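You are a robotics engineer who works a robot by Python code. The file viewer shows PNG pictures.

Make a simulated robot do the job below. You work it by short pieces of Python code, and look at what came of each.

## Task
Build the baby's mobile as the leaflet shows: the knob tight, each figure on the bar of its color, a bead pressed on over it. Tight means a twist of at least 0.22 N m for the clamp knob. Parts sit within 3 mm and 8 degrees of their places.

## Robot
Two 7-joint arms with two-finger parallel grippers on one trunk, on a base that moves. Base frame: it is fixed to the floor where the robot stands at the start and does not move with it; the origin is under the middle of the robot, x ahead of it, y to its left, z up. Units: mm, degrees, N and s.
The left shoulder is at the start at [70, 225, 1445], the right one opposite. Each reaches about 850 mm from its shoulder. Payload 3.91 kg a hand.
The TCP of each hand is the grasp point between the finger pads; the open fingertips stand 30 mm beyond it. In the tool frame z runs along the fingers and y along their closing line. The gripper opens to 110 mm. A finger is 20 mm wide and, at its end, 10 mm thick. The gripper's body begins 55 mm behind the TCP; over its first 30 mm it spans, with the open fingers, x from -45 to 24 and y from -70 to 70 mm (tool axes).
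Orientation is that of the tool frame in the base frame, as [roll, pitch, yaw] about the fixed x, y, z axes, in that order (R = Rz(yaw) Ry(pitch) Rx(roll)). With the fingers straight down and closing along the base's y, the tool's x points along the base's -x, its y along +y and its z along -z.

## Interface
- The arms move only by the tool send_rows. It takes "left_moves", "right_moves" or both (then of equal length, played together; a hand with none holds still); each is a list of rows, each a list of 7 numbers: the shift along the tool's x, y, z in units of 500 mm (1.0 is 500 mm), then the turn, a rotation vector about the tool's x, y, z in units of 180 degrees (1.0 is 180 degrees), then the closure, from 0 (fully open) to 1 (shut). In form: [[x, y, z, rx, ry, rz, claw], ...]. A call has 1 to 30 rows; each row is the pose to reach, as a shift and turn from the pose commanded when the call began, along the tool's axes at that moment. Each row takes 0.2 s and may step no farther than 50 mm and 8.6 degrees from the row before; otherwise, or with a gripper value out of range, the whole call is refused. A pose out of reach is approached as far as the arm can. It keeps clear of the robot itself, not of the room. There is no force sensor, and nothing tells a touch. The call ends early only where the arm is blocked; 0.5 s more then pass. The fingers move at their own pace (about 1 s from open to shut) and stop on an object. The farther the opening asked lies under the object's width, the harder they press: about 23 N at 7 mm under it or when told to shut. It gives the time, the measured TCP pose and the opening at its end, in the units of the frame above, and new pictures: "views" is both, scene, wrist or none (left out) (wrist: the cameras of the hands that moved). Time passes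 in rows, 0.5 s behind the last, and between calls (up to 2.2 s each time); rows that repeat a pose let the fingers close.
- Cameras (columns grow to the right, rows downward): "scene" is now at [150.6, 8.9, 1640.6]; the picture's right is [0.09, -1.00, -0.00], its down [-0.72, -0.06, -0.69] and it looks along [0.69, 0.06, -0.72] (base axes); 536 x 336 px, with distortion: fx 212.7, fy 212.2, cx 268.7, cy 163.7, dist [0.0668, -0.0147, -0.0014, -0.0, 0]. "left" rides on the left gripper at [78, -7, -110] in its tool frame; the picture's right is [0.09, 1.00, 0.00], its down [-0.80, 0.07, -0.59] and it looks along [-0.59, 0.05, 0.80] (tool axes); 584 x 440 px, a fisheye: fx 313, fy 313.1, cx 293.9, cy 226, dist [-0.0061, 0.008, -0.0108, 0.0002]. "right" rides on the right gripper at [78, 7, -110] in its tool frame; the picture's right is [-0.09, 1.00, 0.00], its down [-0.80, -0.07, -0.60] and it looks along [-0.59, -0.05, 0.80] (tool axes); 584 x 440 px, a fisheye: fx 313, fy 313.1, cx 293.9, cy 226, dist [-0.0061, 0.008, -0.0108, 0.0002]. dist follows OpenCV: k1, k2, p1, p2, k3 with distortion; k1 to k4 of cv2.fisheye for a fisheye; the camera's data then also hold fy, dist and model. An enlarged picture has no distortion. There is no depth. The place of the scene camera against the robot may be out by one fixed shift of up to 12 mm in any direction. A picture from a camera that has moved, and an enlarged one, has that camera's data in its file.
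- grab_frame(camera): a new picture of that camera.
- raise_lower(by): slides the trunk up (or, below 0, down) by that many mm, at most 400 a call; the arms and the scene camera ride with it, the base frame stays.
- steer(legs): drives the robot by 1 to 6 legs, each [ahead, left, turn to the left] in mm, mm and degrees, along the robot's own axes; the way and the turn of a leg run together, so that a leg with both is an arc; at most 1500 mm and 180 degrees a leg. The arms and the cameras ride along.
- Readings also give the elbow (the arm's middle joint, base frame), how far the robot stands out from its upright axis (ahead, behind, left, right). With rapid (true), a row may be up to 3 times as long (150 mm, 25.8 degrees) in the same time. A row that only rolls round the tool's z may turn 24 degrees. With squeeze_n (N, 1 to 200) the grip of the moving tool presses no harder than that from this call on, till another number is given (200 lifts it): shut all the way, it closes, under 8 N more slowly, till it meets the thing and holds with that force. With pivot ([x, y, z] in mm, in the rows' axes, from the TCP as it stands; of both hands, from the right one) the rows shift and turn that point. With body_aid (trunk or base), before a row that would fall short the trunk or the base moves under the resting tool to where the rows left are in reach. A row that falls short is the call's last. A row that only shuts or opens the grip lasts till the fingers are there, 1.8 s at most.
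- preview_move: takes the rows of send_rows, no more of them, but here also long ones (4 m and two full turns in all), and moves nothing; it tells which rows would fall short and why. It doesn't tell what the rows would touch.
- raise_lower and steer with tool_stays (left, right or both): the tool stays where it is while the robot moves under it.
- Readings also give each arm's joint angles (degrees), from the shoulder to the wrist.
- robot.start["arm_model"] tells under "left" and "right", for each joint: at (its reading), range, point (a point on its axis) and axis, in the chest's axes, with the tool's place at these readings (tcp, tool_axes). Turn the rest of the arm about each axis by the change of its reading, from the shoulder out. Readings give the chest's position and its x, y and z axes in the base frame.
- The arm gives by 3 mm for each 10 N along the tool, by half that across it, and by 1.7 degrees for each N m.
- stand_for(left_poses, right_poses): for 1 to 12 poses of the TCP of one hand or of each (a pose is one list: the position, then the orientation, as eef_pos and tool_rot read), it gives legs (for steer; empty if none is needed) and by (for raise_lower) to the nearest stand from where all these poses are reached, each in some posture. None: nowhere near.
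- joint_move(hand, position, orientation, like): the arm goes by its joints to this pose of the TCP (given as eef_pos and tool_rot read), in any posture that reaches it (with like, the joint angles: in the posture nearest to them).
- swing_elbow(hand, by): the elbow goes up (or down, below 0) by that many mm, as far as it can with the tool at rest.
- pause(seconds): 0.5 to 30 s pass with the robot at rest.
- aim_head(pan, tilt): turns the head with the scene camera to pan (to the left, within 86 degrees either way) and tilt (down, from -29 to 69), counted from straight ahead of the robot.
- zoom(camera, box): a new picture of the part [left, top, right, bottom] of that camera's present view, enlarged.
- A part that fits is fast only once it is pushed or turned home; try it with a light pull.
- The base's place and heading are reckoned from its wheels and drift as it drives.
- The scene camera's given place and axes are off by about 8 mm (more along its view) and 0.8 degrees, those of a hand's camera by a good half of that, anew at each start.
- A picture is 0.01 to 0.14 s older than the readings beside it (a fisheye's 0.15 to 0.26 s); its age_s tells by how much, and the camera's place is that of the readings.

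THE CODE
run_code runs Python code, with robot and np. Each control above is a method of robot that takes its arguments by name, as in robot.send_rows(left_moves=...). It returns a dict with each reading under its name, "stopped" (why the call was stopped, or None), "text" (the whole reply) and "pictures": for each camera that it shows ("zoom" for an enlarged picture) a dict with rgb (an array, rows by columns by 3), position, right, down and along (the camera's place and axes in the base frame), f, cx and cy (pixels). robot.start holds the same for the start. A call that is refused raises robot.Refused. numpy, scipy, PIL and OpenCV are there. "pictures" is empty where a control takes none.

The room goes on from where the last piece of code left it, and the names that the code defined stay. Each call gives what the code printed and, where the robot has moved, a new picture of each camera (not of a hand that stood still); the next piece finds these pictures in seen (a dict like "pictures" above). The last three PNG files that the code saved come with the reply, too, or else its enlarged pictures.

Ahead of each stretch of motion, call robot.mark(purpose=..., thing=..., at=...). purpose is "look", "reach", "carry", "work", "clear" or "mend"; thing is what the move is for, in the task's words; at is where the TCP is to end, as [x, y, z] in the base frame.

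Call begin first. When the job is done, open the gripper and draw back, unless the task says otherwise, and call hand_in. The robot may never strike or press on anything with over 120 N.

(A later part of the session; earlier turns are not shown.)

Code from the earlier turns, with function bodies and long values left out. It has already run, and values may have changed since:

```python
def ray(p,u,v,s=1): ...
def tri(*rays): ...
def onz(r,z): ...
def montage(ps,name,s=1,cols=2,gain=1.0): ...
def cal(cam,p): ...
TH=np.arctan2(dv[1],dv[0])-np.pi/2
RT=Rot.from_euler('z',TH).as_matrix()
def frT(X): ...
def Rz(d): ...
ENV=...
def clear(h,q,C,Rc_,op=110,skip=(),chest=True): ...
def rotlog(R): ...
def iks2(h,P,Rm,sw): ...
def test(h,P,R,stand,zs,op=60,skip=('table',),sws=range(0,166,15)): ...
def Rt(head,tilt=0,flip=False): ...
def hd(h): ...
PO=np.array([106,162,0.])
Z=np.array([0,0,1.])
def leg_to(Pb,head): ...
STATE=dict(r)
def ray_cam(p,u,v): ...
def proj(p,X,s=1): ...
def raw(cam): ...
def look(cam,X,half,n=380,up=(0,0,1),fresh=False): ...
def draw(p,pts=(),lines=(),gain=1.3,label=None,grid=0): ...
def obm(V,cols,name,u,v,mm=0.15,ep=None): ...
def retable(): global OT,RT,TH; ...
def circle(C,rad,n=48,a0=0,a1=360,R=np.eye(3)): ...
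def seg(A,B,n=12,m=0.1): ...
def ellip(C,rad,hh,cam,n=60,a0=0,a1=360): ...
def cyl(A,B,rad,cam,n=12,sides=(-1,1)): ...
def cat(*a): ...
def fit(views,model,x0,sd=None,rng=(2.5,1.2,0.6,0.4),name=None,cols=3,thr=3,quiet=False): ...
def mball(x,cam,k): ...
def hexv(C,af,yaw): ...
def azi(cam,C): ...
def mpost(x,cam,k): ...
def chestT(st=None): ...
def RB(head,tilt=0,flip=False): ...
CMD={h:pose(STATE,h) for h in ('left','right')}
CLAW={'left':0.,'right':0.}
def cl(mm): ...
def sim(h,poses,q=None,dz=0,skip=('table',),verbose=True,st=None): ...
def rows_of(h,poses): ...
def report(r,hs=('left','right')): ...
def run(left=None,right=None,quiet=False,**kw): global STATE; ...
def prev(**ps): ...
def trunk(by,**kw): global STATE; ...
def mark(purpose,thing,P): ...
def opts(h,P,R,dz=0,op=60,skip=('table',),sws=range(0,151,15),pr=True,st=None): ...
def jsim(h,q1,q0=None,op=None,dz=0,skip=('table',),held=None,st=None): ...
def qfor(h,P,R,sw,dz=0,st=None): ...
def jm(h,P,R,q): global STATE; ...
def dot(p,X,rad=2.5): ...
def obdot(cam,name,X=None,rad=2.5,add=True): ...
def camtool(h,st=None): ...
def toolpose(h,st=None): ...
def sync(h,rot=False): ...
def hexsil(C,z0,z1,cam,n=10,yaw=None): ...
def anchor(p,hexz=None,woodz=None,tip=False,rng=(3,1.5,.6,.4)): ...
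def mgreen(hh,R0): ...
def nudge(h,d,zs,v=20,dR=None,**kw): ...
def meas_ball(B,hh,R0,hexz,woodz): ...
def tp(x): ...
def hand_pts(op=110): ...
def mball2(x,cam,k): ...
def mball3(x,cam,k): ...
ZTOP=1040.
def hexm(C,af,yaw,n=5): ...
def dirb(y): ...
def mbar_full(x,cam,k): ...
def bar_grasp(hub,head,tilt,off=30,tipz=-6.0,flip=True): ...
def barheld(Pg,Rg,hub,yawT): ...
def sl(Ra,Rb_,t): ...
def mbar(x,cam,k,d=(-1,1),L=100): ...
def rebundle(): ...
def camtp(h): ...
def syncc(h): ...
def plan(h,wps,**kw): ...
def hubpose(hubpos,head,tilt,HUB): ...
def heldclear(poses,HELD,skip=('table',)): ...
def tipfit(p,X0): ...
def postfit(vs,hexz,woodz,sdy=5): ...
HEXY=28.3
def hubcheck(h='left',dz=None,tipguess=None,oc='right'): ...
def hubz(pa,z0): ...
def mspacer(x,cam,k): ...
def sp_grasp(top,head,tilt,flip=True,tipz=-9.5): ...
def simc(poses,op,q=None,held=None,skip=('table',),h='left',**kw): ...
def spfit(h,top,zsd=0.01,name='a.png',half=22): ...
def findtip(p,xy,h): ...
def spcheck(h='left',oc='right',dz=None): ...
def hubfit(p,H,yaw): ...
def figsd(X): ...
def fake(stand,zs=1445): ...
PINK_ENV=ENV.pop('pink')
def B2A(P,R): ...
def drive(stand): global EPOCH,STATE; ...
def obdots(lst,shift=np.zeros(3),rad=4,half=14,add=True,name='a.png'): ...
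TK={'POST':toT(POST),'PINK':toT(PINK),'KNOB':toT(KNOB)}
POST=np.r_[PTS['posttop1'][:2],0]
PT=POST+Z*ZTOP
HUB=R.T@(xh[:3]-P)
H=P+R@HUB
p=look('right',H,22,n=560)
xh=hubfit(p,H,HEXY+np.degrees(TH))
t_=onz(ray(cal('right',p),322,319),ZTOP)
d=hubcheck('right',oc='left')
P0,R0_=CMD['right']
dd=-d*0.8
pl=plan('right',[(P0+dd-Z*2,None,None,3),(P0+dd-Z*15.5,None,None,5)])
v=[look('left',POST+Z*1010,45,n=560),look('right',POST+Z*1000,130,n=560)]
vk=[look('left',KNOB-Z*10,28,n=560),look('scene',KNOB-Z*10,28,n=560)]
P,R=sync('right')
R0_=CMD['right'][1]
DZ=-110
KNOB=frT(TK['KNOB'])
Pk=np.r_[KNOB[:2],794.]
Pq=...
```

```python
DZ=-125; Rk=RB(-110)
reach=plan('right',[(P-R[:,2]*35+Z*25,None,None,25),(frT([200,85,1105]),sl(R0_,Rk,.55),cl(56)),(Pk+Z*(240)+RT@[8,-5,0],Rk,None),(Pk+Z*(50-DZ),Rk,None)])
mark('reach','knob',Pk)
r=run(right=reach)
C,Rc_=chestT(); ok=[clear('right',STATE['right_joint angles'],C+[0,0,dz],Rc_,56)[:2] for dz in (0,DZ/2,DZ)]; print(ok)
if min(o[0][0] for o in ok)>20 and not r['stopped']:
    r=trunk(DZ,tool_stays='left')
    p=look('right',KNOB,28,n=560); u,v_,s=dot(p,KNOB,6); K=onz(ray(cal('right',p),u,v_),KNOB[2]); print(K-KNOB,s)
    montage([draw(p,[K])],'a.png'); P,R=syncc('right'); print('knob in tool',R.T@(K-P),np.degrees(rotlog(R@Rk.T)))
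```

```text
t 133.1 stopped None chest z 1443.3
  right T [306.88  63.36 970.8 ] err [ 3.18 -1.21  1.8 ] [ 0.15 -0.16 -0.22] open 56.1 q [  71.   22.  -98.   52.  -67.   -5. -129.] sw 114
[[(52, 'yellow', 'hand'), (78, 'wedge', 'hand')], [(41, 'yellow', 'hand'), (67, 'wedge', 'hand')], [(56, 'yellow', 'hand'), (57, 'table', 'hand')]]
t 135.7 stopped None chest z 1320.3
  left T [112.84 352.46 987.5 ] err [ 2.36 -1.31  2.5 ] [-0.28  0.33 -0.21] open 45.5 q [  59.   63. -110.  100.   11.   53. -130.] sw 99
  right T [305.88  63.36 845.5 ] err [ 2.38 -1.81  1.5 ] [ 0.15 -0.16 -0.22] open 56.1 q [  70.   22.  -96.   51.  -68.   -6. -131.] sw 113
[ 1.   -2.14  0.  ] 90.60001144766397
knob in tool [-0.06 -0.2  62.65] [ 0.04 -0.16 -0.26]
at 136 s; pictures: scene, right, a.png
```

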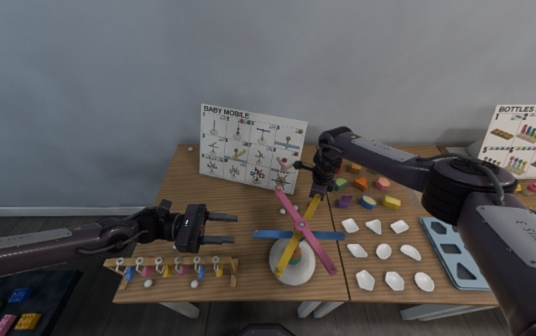

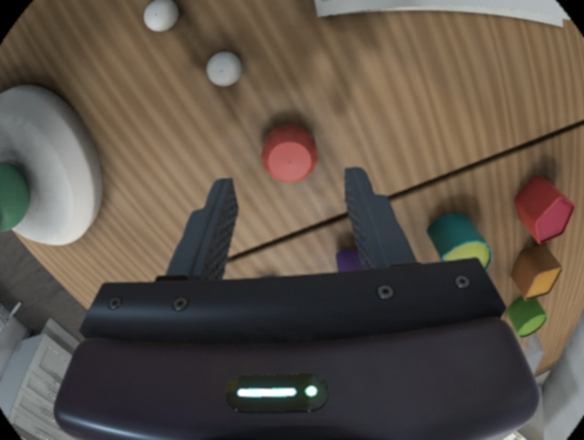

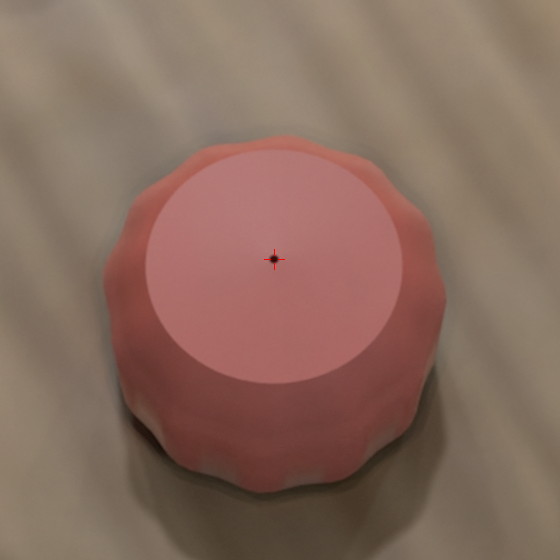

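```python
pc=cal('right',p); e1=onz(ray(pc,104,284),779); e2=onz(ray(pc,446,300),779); print(np.linalg.norm(e2-e1))
rib=np.degrees(np.arctan2(*(e2-e1)[1::-1])); ty=np.degrees(np.arctan2(R[1,1],R[0,1])); dyaw=(rib+15-ty+15)%30-15; print('turn by',dyaw)
RAYK=ray(pc,u,v_)
Pk=np.r_[K[:2],794.]; Rk2=Rz(dyaw)@CMD['right'][1]
pl=plan('right',[(Pk+Z*15,Rk2,None,18),(Pk,None,None,12)]); simc(pl,56,h='right')
run(right=pl+[(Pk,Rk2,1.0)],squeeze_n=200)
P,R=syncc('right'); print(P-Pk)
p=look('right',K,28,n=560); u,v_,s=dot(p,K,5); K2=onz(ray(cal('right',p),u,v_),KNOB[2]); print(K2-K,s,'tri',tri(RAYK,ray(cal('right',p),u,v_)))
KT=R.T@(K2-P); print('knob top in tool',KT)
montage([draw(p,[K2]),draw(look('left',K2,40,n=560),[K2,P])],'a.png')
```

```text
35.04126978967933
turn by 6.081406818766368
right 5 rows; worst ((55, 'yellow', 'j6'), 2, np.float64(0.1)) max err 0.2 limit margin 17 end q [  66.   14. -100.   37.  -61.   -1. -142.] swivel 123
t 138.1 stopped None chest z 1320.3
  right T [306.9   63.72 791.6 ] err [ 1.98  1.23 -2.4 ] [-0.   0.  -0.1] open 35.3 q [  66.   15. -100.   38.  -61.   -2. -141.] sw 122
[ 0.4   0.58 -2.59]
[-0.25  2.5   0.  ] 57.370405106643766 tri (array([914.5 ,  39.7 , 772.72]), array([0.53, 0.53]))
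knob top in tool [2.01 0.13 7.87]
at 138 s; pictures: scene, right, a.png
```

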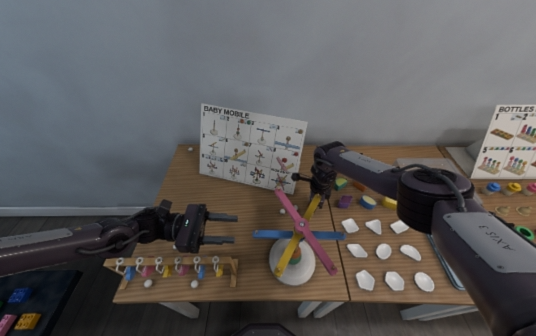

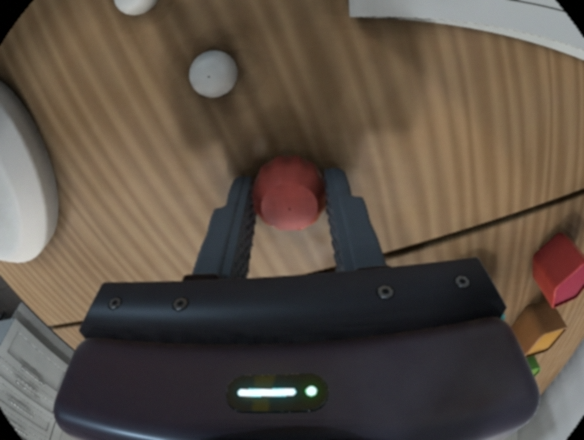

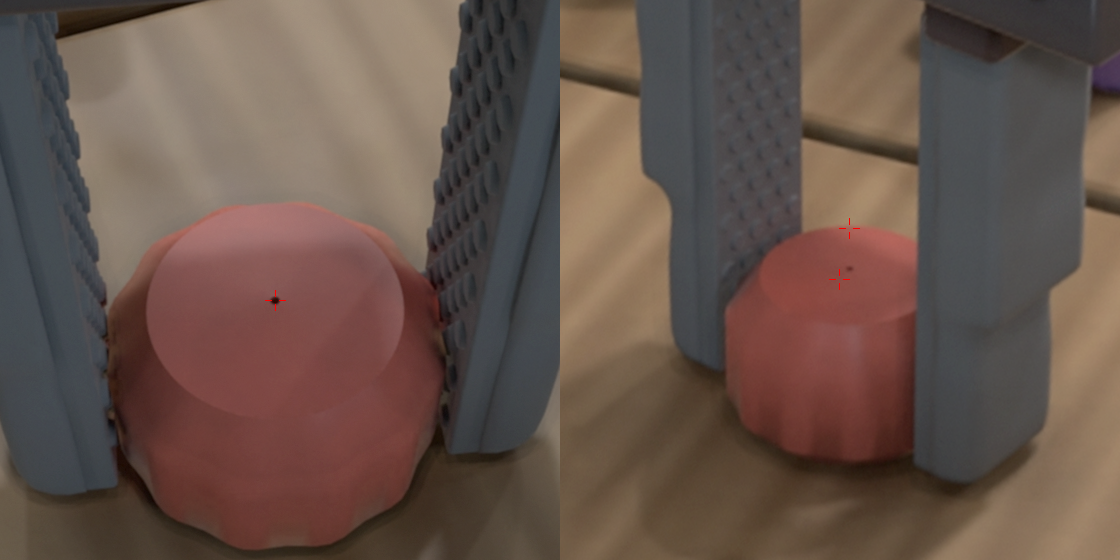

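```python
Rq=RB(-20); KB=KT+[0,0,23.5]; Pq=POST+Z*(ZTOP+9)-Rq@KB
car=plan('right',[(P+Z*235+RT@[8,-5,0],sl(R,Rq,.35),None),(frT([235,92,1108]),sl(R,Rq,.65),None),(Pq+Z*20,Rq,None),(Pq,Rq,None,10)])
simc(car,36,None,np.array([[2,0,20,21.]]),h='right'); pv=robot.preview_move(right_moves=rows_of('right',car))['text']; print(pv)
if 'every row' in pv:
    mark('carry','knob',Pq-Z*12)
    r=run(right=car); print(r['text'])
    P,R=camtp('right'); Kt=P+R@KT
    v=[look('left',PT+Z*10,40,n=560),look('right',PT+Z*5,40,n=560),look('scene',PT+Z*5,40,n=560)]
    montage([draw(p,[Kt,PT]) for p in v],'a.png')
```

```text
right 16 rows; worst ((19, 'post', 'hand'), 15, np.float64(0.0)) max err 0.1 limit margin 2 end q [ 108.   33. -104.  122.  -78.   11. -162.] swivel 129
   held [(-1, 'post', 15), (13, 'pink', 15), (41, 'yellow', 15)]
every row is in reach
t 141.9 stopped None chest z 1319.9
  right T [ 105.41  159.88 1081.2 ] err [-1.11 -1.43  0.83] [-0.12  0.07 -0.12] open 35.3 q [ 122.   29. -118.  124.  -65.   16. -158.] sw 142
clock: 141.9
left_eef_pos: [586.5, 160.7, 987.5]
left_tool_rot: [167.4, -87.9, -42.6]
left_opening: 45.5
left_joint angles: [59.4, 62.9, -110.6, 100.4, 10.9, 53.1, -130.1]
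left_elbow: [210.9, 359.0, 1236.5]
right_eef_pos: [696.1, 2.1, 1081.2]
right_tool_rot: [-179.9, -0.1, -163.4]
right_opening: 35.3
right_joint angles: [121.5, 28.9, -117.7, 124.3, -65.3, 16.0, -157.7]
right_elbow: [797.9, -249.4, 1453.2]
right joints allow a turn about the tool's z of: [330.0, -20.0]
trunk travel left (down, up): [-815.0, 125.0]
robot x, y, heading: [339.1, -146.5, 36.6]
stands out: [440.0, 265.0, 558.0, 427.0]
chest position: [344.1, -143.0, 1319.9]
chest axes: [[0.8026, 0.5965, -0.0035], [-0.5965, 0.8026, -0.0009], [0.0023, 0.0028, 1.0]]
head pan, tilt: [-0.1, 48.1]
at 142 s; pictures: scene, right, a.png
```

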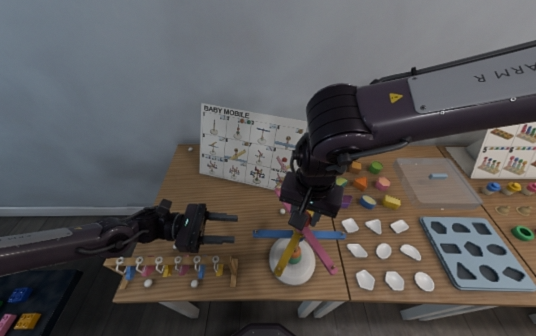

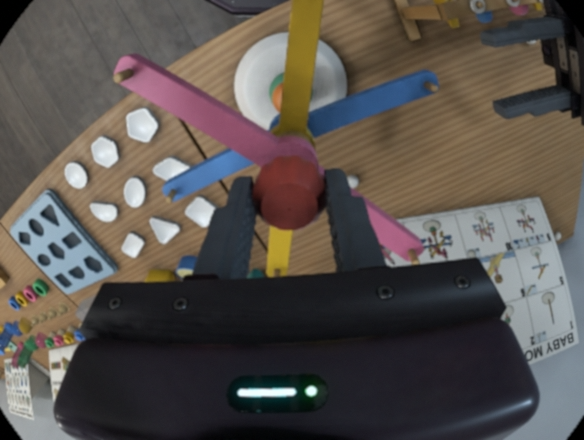

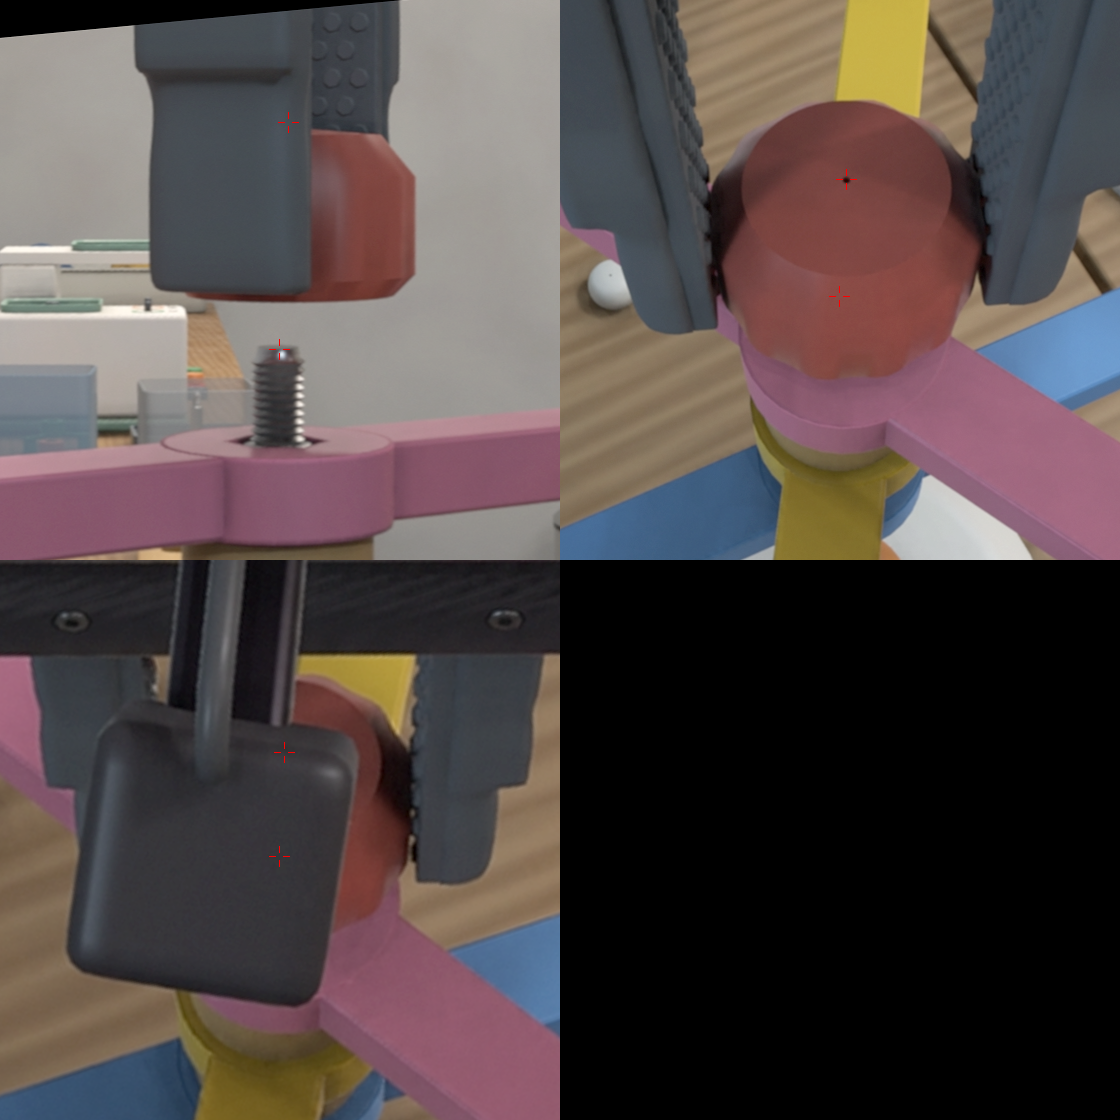

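```python
pr_=look('right',POST+Z*1030,32,n=800); pc=cal('right',pr_); az=azi(pc['position'],POST)
xh=fit([pr_],lambda x,c,k:cat(circle(np.r_[x[:2],1026.5],16.85,16,az-78,az+12),circle(np.r_[x[:2],1014.5],16.85,12,az-55,az+12)),POST[:2],sd=[4,4],rng=(2.5,1.2,.6,.4),name='a.png')
u,v_,s=dot(pr_,Kt,3)
for zz in (1069.5,1070.5,1071.5):
    Kd=onz(ray(pc,u,v_),zz); print(zz,'knob-hub T',RT.T@np.r_[Kd[:2]-xh,0],'in tool',R.T@(Kd-P))
print('hub-POST',xh-POST[:2])
```

```text
fit [697.04   2.67] inliers [(26, 28, 0.03)]
1069.5 knob-hub T [-0.61  0.31  0.  ] in tool [ 0.08 -0.02 10.79]
1070.5 knob-hub T [-1.2  0.6  0. ] in tool [0.73 0.04 9.79]
1071.5 knob-hub T [-1.79  0.89  0.  ] in tool [1.38 0.11 8.79]
hub-POST [ 1.8  -0.41]
at 142 s; pictures: a.png
```

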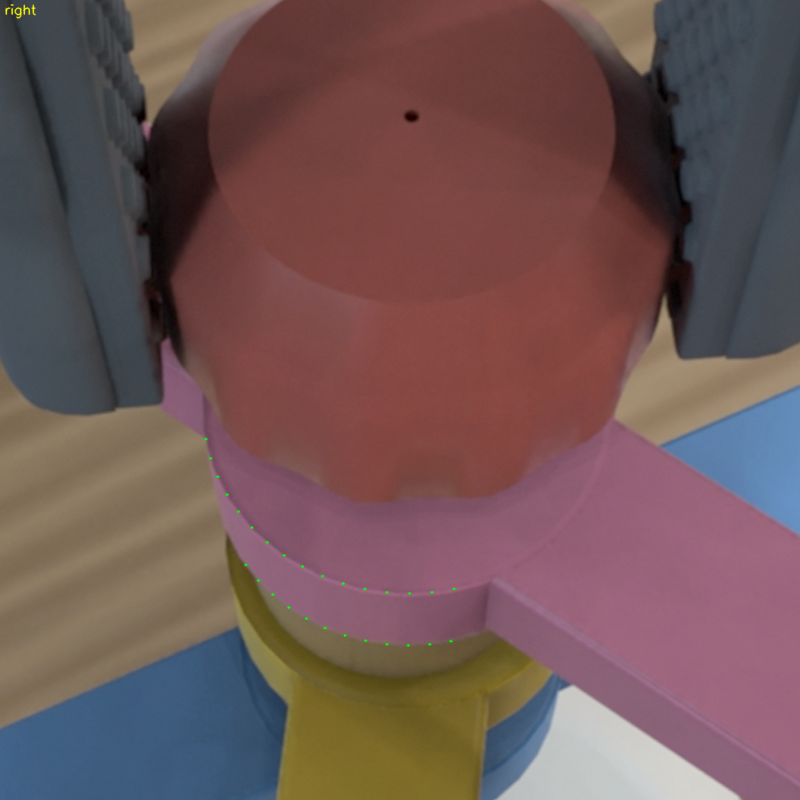

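```python
KT=np.array([1.25,0.1,9.0])
pl=nudge('right',RT@[1.65,-0.8,0],-6,v=4)
r=run(right=pl)
def knobcheck(name='a.png',zz=None):
    P,R=camtp('right'); Kt=P+R@KT
    pl_=look('left',POST+Z*1042,30,n=600); pr_=look('right',POST+Z*1035,32,n=600); pc=cal('right',pr_); az=azi(pc['position'],POST)
    xh=fit([pr_],lambda x,c,k:cat(circle(np.r_[x[:2],1026.5],16.85,16,az-78,az+12),circle(np.r_[x[:2],1014.5],16.85,12,az-55,az+12)),POST[:2],sd=[4,4],rng=(2.5,1.2,.6,.4))
    u,v_,s=dot(pr_,Kt,3); Kd=onz(ray(pc,u,v_),Kt[2] if zz is None else zz); print('knob top z',Kt[2],'knob-hub T',RT.T@np.r_[Kd[:2]-xh,0],'in tool',R.T@(Kd-P))
    montage([draw(pl_,[PT]),fit.ims[0]],name)
knobcheck()
```

```text
t 142.7 stopped None chest z 1319.9
  right T [ 109.32  158.59 1075.6 ] err [ 0.99 -0.48  1.23] [-0.12  0.07 -0.12] open 35.3 q [ 121.   29. -118.  124.  -65.   15. -158.] sw 141
fit [697.15   2.22] inliers [(25, 28, 0.03)]
knob top z 1065.8658482245426 knob-hub T [0.4 0.2 0. ] in tool [1.25 0.09 9.  ]
at 143 s; pictures: scene, right, a.png
```

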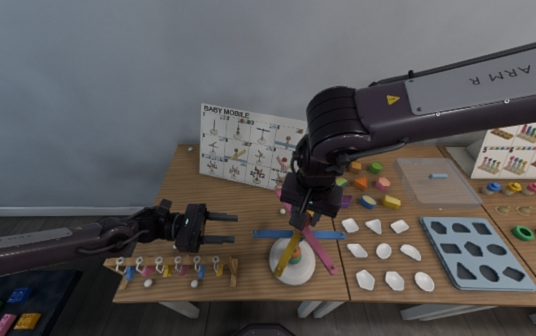

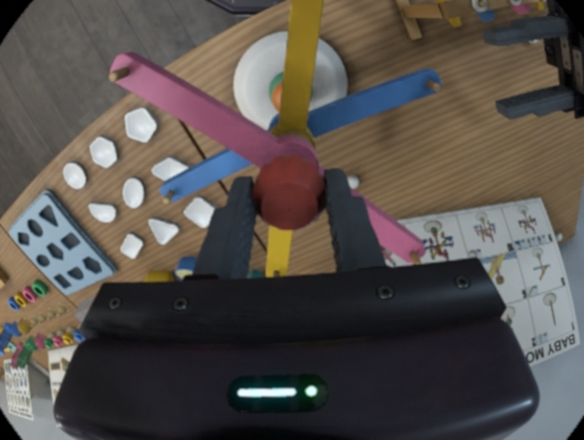

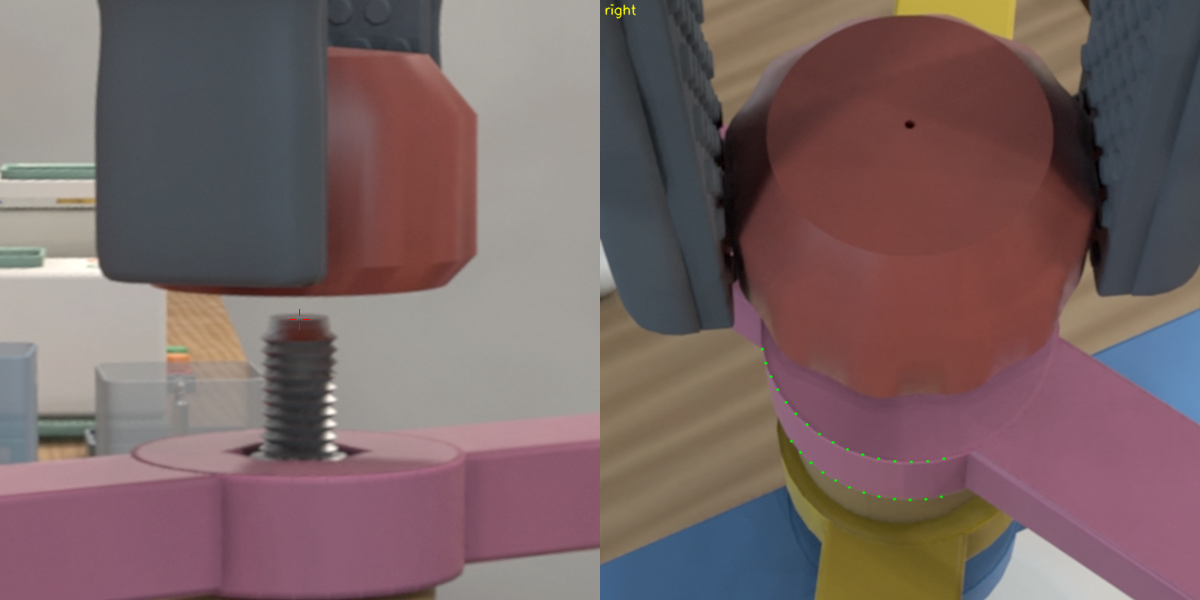

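```python
pl=nudge('right',[0,0,0],-8,v=3)
r=run(right=pl)
knobcheck()
```

```text
t 143.8 stopped None chest z 1319.8
  right T [ 107.55  159.9  1068.3 ] err [-1.21 -0.48  1.93] [-0.15  0.16 -0.12] open 35.3 q [ 120.   28. -119.  123.  -64.   14. -158.] sw 141
fit [695.13   1.72] inliers [(28, 28, 0.03)]
knob top z 1058.2654366409795 knob-hub T [1.34 0.1  0.  ] in tool [1.29 0.07 9.  ]
at 144 s; pictures: scene, right, a.png
```

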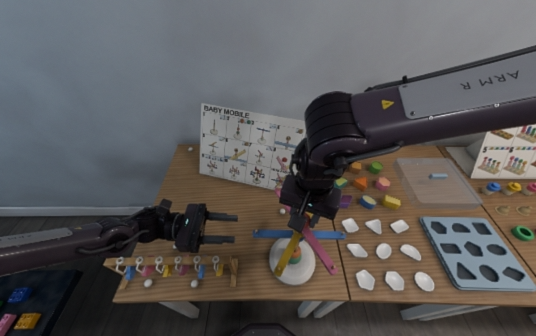

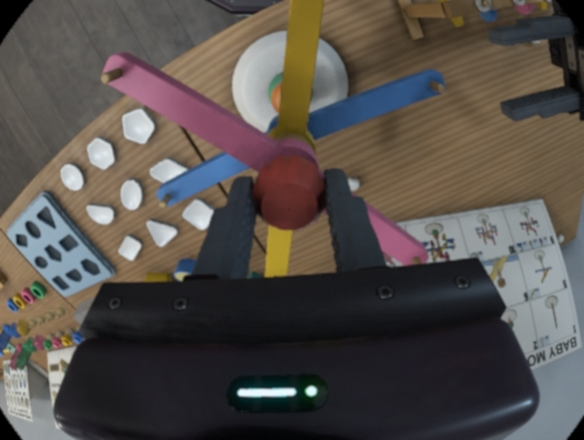

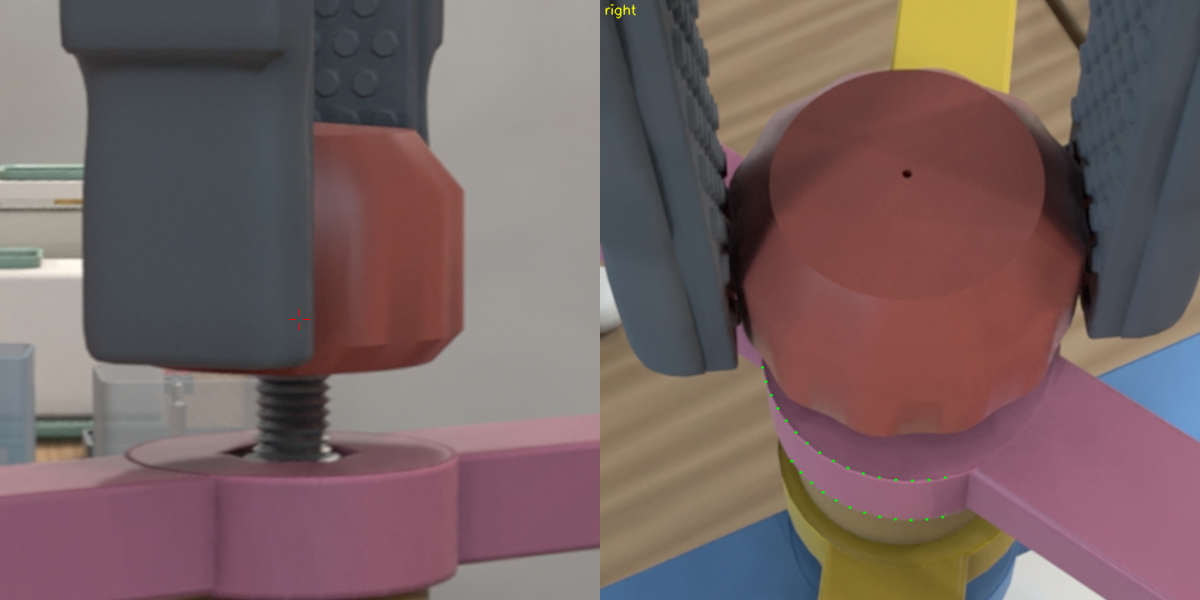

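```python
pl=nudge('right',RT@[-1.0,0,0],-5.5,v=2.5)
r=run(right=pl)
knobcheck()
```

```text
t 144.9 stopped None chest z 1319.9
  right T [ 106.57  160.76 1064.3 ] err [-1.71  0.22  3.43] [-0.12  0.07 -0.12] open 34.9 q [ 119.   28. -119.  123.  -64.   14. -158.] sw 141
fit [695.7    2.41] inliers [(28, 28, 0.03)]
knob top z 1055.310798709459 knob-hub T [-0.33  0.47  0.  ] in tool [1.47 0.05 9.  ]
at 145 s; pictures: scene, right, a.png
```

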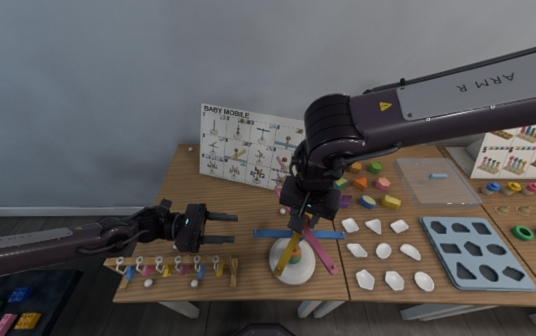

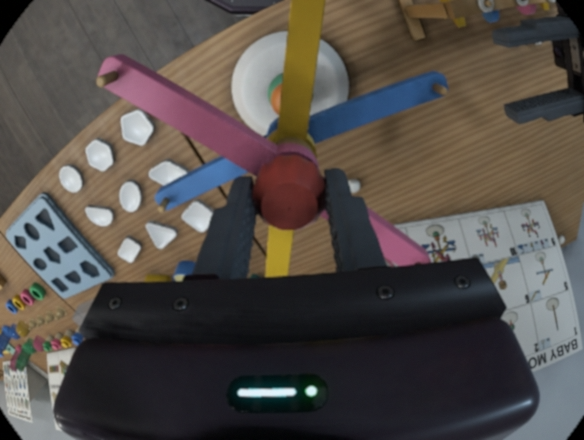

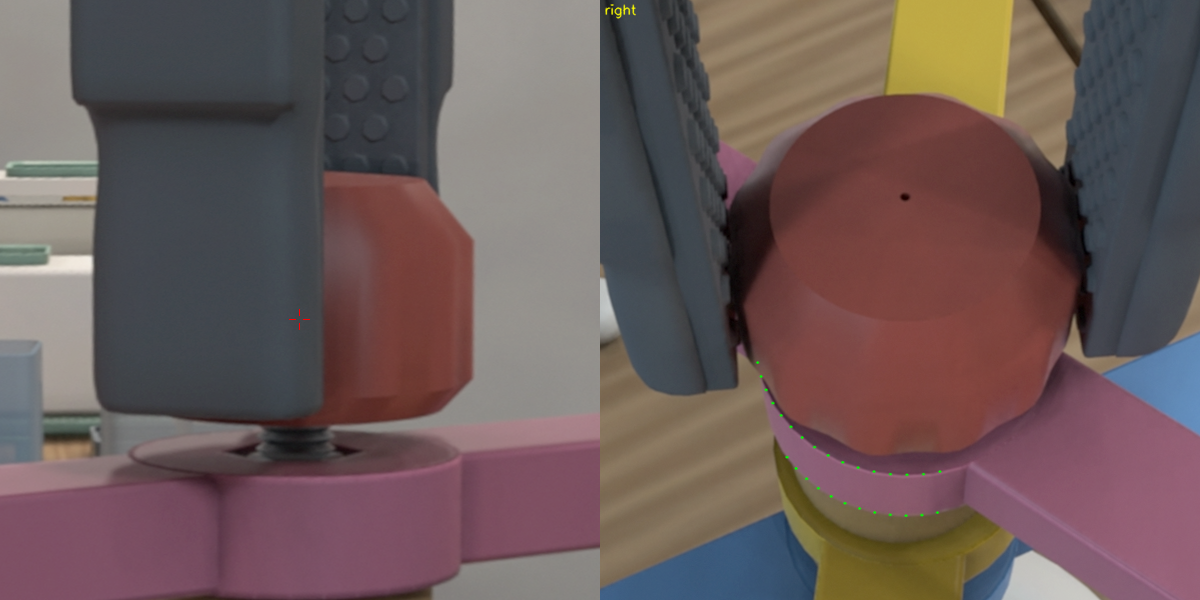

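```python
def rolls(h,deg,dz=0,step=23.6,claw=None,axis=(0,0),first=None):
    P0,R0=CMD[h]; n=int(np.ceil(abs(deg)/step)); ax=np.array([axis[0],axis[1],0.]); out=[]
    for k in range(1,n+1):
        R=R0@Rz(deg*k/n); out.append((P0+R0@ax-R@ax+Z*dz*k/n,R,CLAW[h] if claw is None else claw))
    return out
def baryaw():
    p=look('scene',frT(PO+hd(88.3)*60+Z*970.5),70,n=560)
    x=fit([p],lambda x,c,k:cat(*[seg(np.r_[POST[:2],970.3]+dirb(x[0])*45+dirb(x[0]+90)*(s*8.85+x[1]),np.r_[POST[:2],970.3]+dirb(x[0])*104+dirb(x[0]+90)*(s*8.85+x[1]),14) for s in (-1,1)]),[88.3+np.degrees(TH),0],sd=[20,1.5],rng=(6,3,1,.5),quiet=True)
    print('blue bar yaw T',x[0]-np.degrees(TH),x[1]); return fit.ims[0]
im0=baryaw()
mark('work','knob',CMD['right'][0]-Z*4)
P0,R0_=CMD['right']; CMD0=(P0-Z*1.5,R0_)
save=CMD['right']; CMD['right']=CMD0; pl=[(*CMD0,1.0)]+rolls('right',94,-0.33,axis=(1.3,0)); CMD['right']=save
try: r=run(right=pl)
except robot.Refused as ex: print('refused',ex)
im1=baryaw()
montage([draw(look('left',POST+Z*1042,30,n=560)),im1],'a.png')
```

```text
blue bar yaw T 89.44621616678889 -0.059881246696415605
t 146.3 stopped None chest z 1319.9
  right T [ 104.38  158.66 1063.5 ] err [-1.25 -1.14  4.46] [-0.1  -0.02  0.28] open 35.0 q [ 112.   31. -112.  123.  -72.   11.  -67.] sw 134
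blue bar yaw T 89.3635341701281 0.12502855046582248
at 146 s; pictures: scene, right, a.png
```

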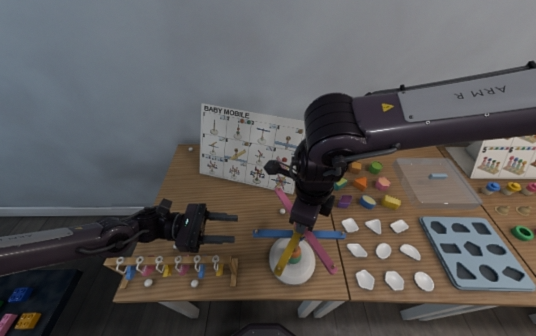

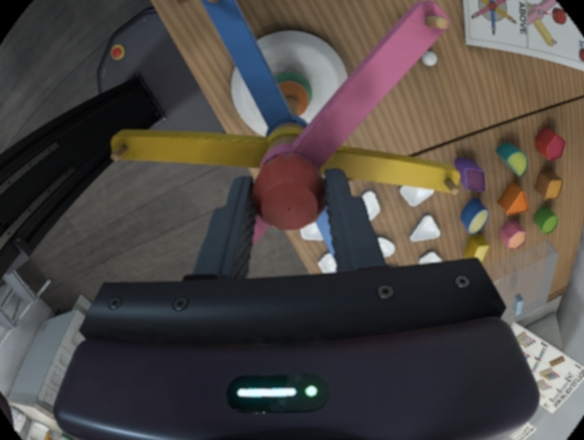

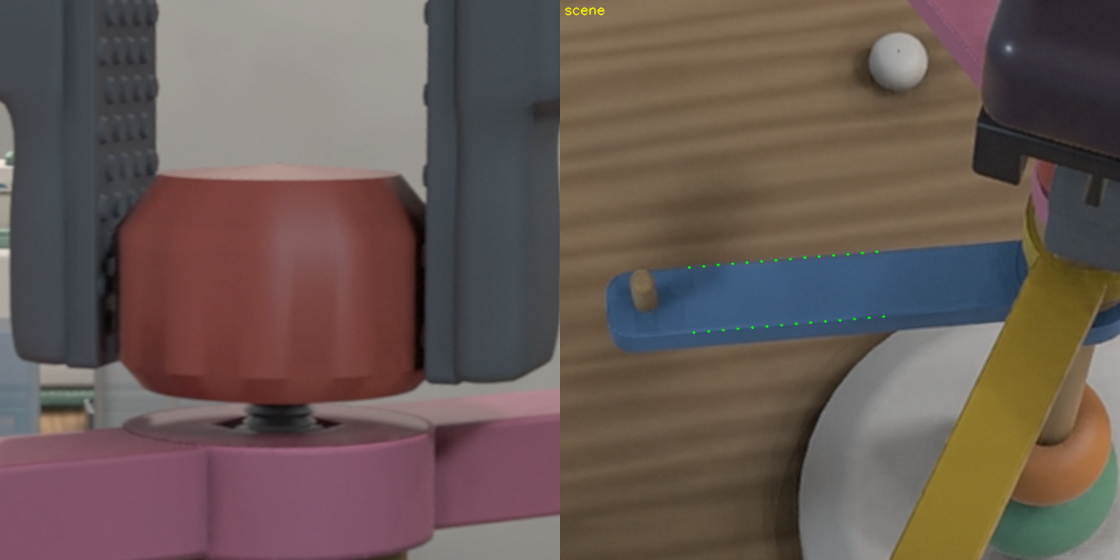

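```python
pl=rolls('right',212,-0.8,axis=(1.0,0)); prev(right=pl)
r=run(right=pl); print([l for l in r['text'].split('\n') if 'allow' in l])
im1=baryaw()
montage([draw(look('left',POST+Z*1042,30,n=560)),im1],'a.png')
```

```text
right hand would fall short: row 8, 9 (row 8: joint 3, 7 at its end (1 is at the shoulder); short by 1.0 mm and 51.0 degrees; another posture of the arm reaches the last pose; with body_aid the robot looks for a place from which the rows are in reach)
t 148.7 stopped None chest z 1319.4
  right T [ 108.11  162.99 1063.9 ] err [-0.96  2.64  5.66] [0.03 0.09 0.18] open 35.2 q [ 111.   31. -110.  122.  -73.   10.  145.] sw 133
["right joints allow a turn about the tool's z of: [30.0, -330.0]"]
blue bar yaw T 89.3215455001211 0.11145394840871939
at 149 s; pictures: scene, right, a.png
```

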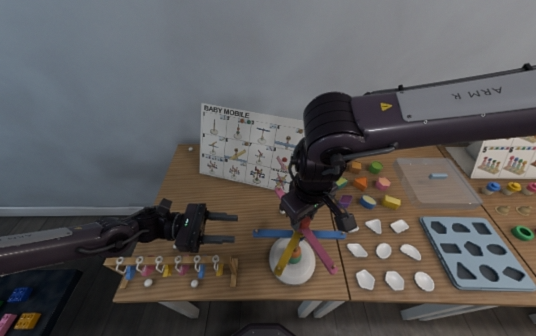

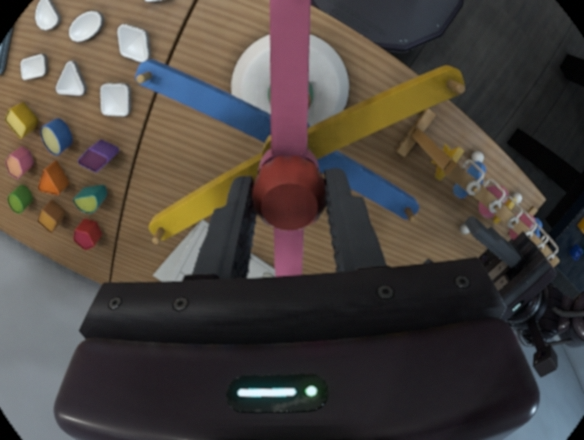

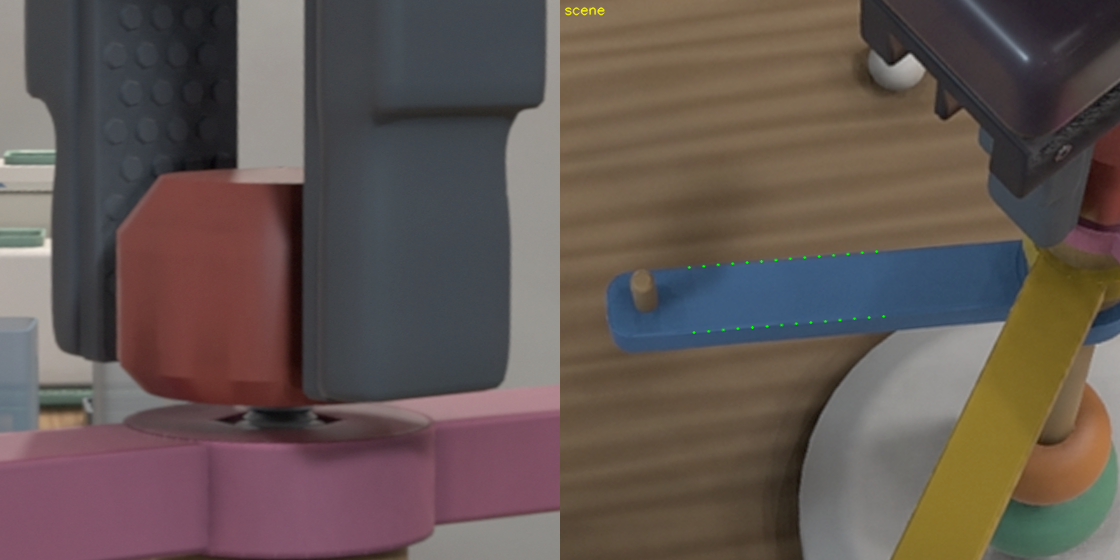

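```python
BY=89.35; PEGL=POST+RT@hd(BY)*110+Z*984
p=look('left',PEGL,20,n=560); pc=cal('left',p)
def pegfit(p,X,zsd=.01,name=None,h=12):
    return fit([p],lambda x,c,k:cat(cyl(x-Z*1.5,x-Z*(h-1),3.0,c,8),circle(x-Z*0.5,2.75,8,azi(c,x)+115,azi(c,x)+245)),X,sd=[4,4,zsd],rng=(3,1.5,.6,.4),name=name,quiet=True)
ps_=look('scene',PEGL,20,n=560)
xp_=fit([p,ps_],lambda x,c,k:cat(cyl(x-Z*1.5,x-Z*11,3.0,c,8),circle(x-Z*0.5,2.75,8,azi(c,x)+115,azi(c,x)+245)),PEGL,sd=[4,4,4],rng=(3,1.5,.6,.4),name='b.png'); print(xp_-PEGL)
Pl,Rl=syncc('left')
Rhold=RB(BY-180,88,True); Phold=np.r_[xp_[:2],xp_[2]-19.5]+RT@hd(BY)*12
Rcmd=Rhold@Rl.T@CMD['left'][1]
pll=plan('left',[(Phold+RT@hd(BY)*55,Rcmd,None,12),(Phold,None,None,12)]); simc(pll,45,skip=('table',))
P0,R0_=CMD['right']
pre_=[(P0+Z*3.5,R0_,1.0),(P0+Z*3.5,R0_,cl(54))]
save=CMD['right']; CMD['right']=(P0+Z*3.5,R0_); back=rolls('right',-306,4.0,claw=cl(54),axis=(1.0,0)); CMD['right']=save
mark('work','knob',P0+Z*6)
r=run(right=pre_); 
r=run(right=back,left=pll)
P,R=camtp('right'); Kt=POST+Z*1053.3
pr_=look('right',Kt,28,n=560); u,v_,s=dot(pr_,Kt,4); Kd=onz(ray(cal('right',pr_),u,v_),Kt[2]); print('knob in tool',R.T@(Kd-P),Kd-Kt)
montage([draw(look('left',POST+Z*1042,30,n=560),[PT]),draw(pr_,[Kd])],'a.png')
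```

```text
fit [631.04  91.45 985.13] inliers [(21, 24, 0.06), (24, 24, 0.04)]
[ 0.56 -0.54  1.13]
left 8 rows; worst ((13, 'blue', 'hand'), 5, np.float64(0.2)) max err 0.2 limit margin 37 end q [  55.   53. -109.   98.   14.   44. -131.] swivel 100
t 149.6 stopped None chest z 1317.4
  right T [ 106.63  160.34 1063.2 ] err [-0.56 -0.36  1.46] [ 0.03  0.09 -0.12] open 53.8 q [ 111.   31. -110.  122.  -73.   10.  145.] sw 133
t 152.8 stopped None chest z 1320.5
  left T [106.36 282.06 965.9 ] err [-0.17 -0.55  0.27] [-0.22  0.05 -0.37] open 45.5 q [  55.   53. -109.   99.   14.   44. -132.] sw 100
  right T [ 107.83  159.44 1066.9 ] err [0.31 0.3  1.16] [ 0.03 -0.1  -0.12] open 53.8 q [ 132.   21. -132.  125.  -48.   19. -153.] sw 156
knob in tool [ 1.49  0.32 12.55] [-0.5  0.4  0. ]
at 153 s; pictures: scene, right, left, b.png, a.png
```

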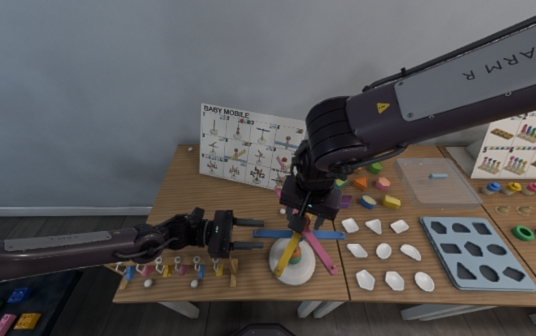

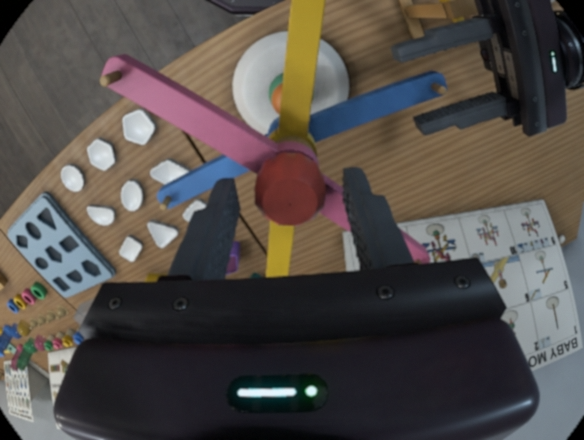

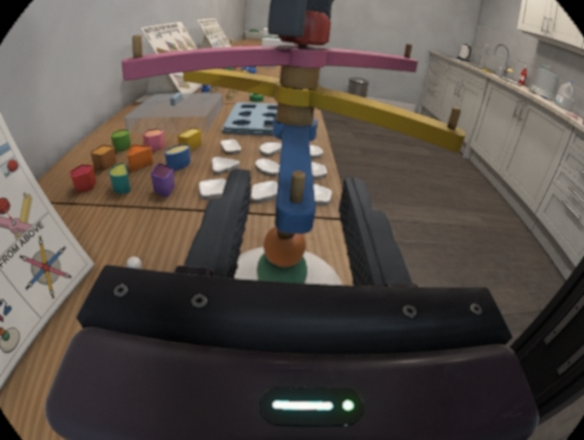

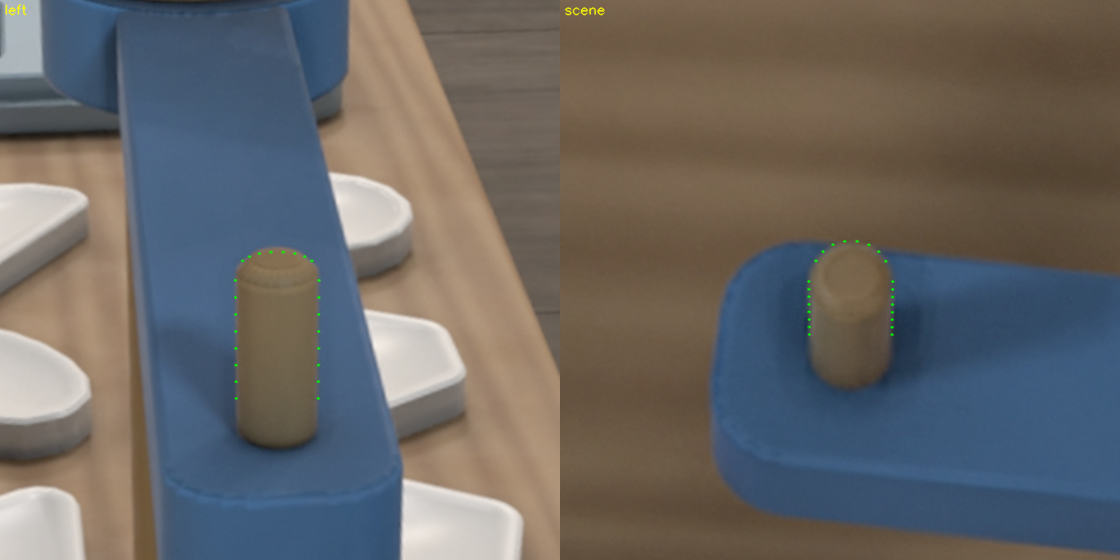

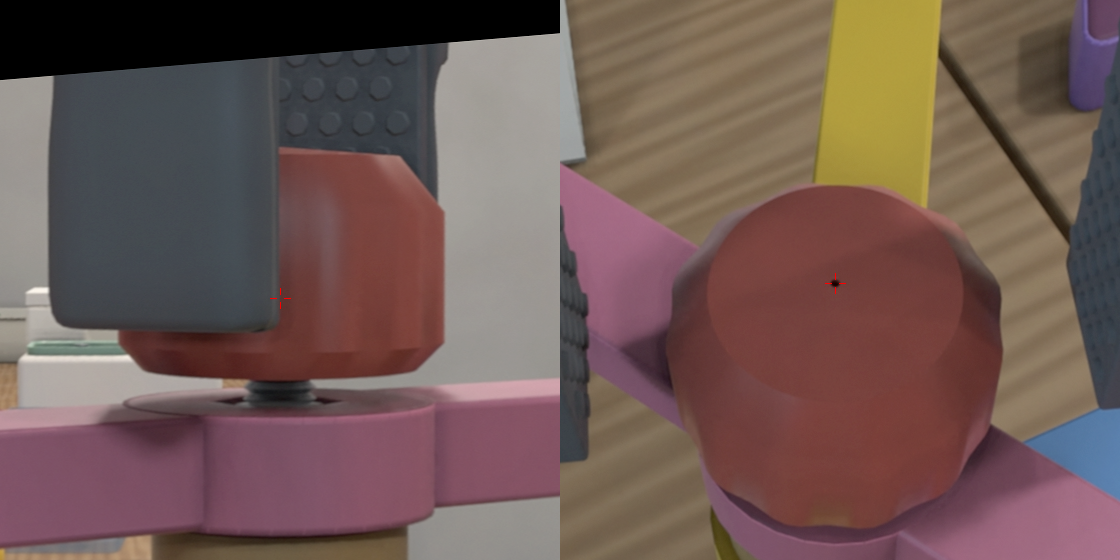

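```python
def stroke(deg=311,shift=(0,0,0),back=True,dz=-1.1,**kw):
    P0,R0=CMD['right']; save=CMD['right']; P1=P0+R0@np.array(shift,float); pl=[]
    if np.any(shift): pl.append((P1,R0,CLAW['right']))
    pl.append((P1,R0,1.0)); CMD['right']=(P1,R0); pl+=rolls('right',deg,dz,step=23.95,claw=1.0)
    if back:
        CMD['right']=pl[-1][:2]; pl.append((*pl[-1][:2],cl(50))); pl+=rolls('right',-deg,0,step=23.95,claw=cl(50))
    CMD['right']=save
    return run(right=pl,**kw)
def knobview(z):
    P,R=camtp('right'); Kt=POST+Z*z
    pr_=look('right',Kt,28,n=560); u,v_,s=dot(pr_,Kt,4); Kd=onz(ray(cal('right',pr_),u,v_),Kt[2]); print('knob in tool',R.T@(Kd-P),Kd-Kt)
    im=baryaw(); montage([draw(look('left',POST+Z*1036,24,n=560),[PT]),draw(pr_,[Kd])],'a.png'); return R.T@(Kd-P)
r=stroke(shift=(1.3,0.3,0.3))
k_=knobview(1052.5)
```

```text
t 160.1 stopped None chest z 1320.3
  right T [ 105.55  160.9  1065.6 ] err [-1.05  0.18  1.26] [ 0.15 -0.16  0.08] open 49.9 q [ 132.   21. -132.  125.  -49.   18. -153.] sw 155
knob in tool [-1.05 -0.38 13.6 ] [ 1.02 -0.47  0.  ]
blue bar yaw T 89.16105399179878 4.058552329006288
at 160 s; pictures: scene, right, a.png
```

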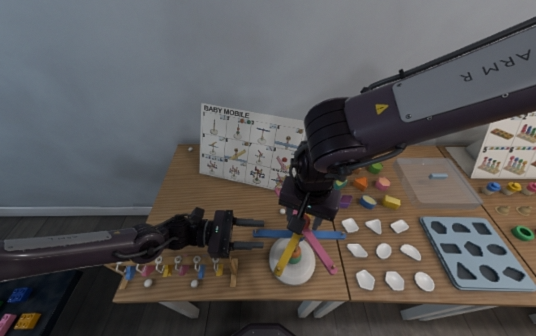

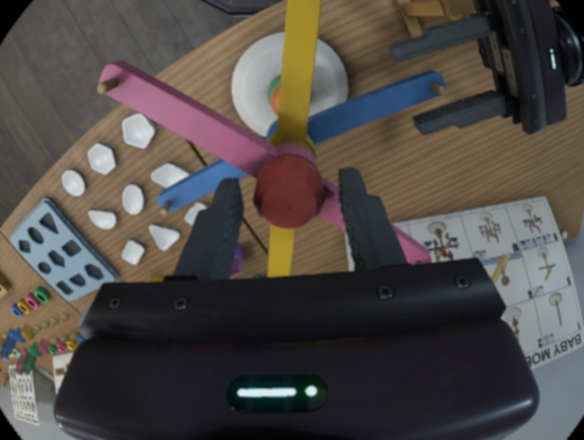

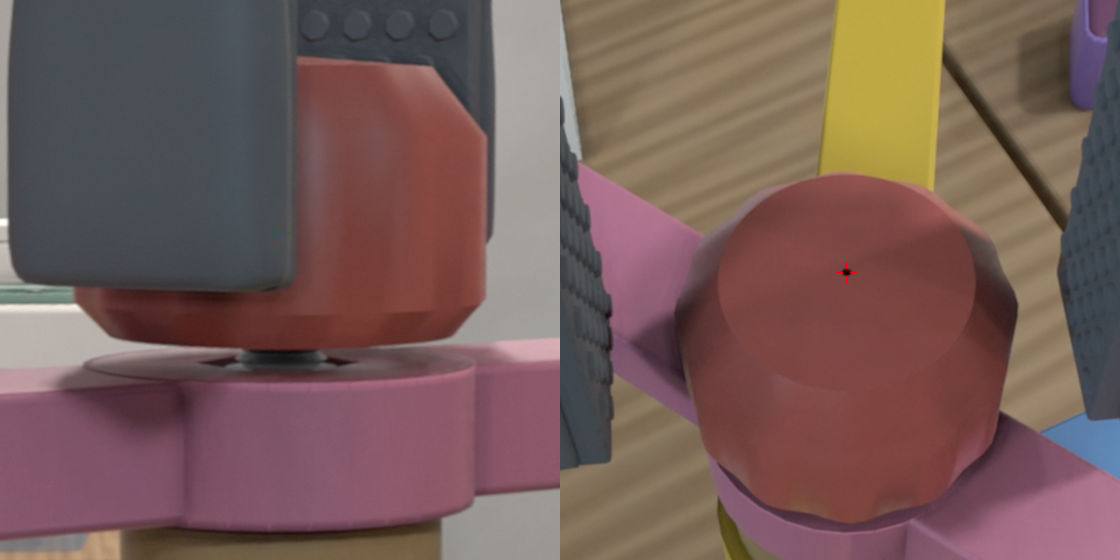

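```python
r=stroke(shift=(-0.5,-0.3,0.2))
k_=knobview(1051.5)
```

```text
t 167.3 stopped None chest z 1320.2
  right T [ 106.17  160.56 1066.  ] err [-0.92  0.43  2.96] [ 0.03 -0.1  -0.02] open 50.1 q [ 131.   21. -132.  125.  -49.   18. -154.] sw 155
knob in tool [-0.37  0.05 14.91] [1.05 0.02 0.  ]
blue bar yaw T 89.07029358412117 4.023908672606764
at 167 s; pictures: scene, a.png
```

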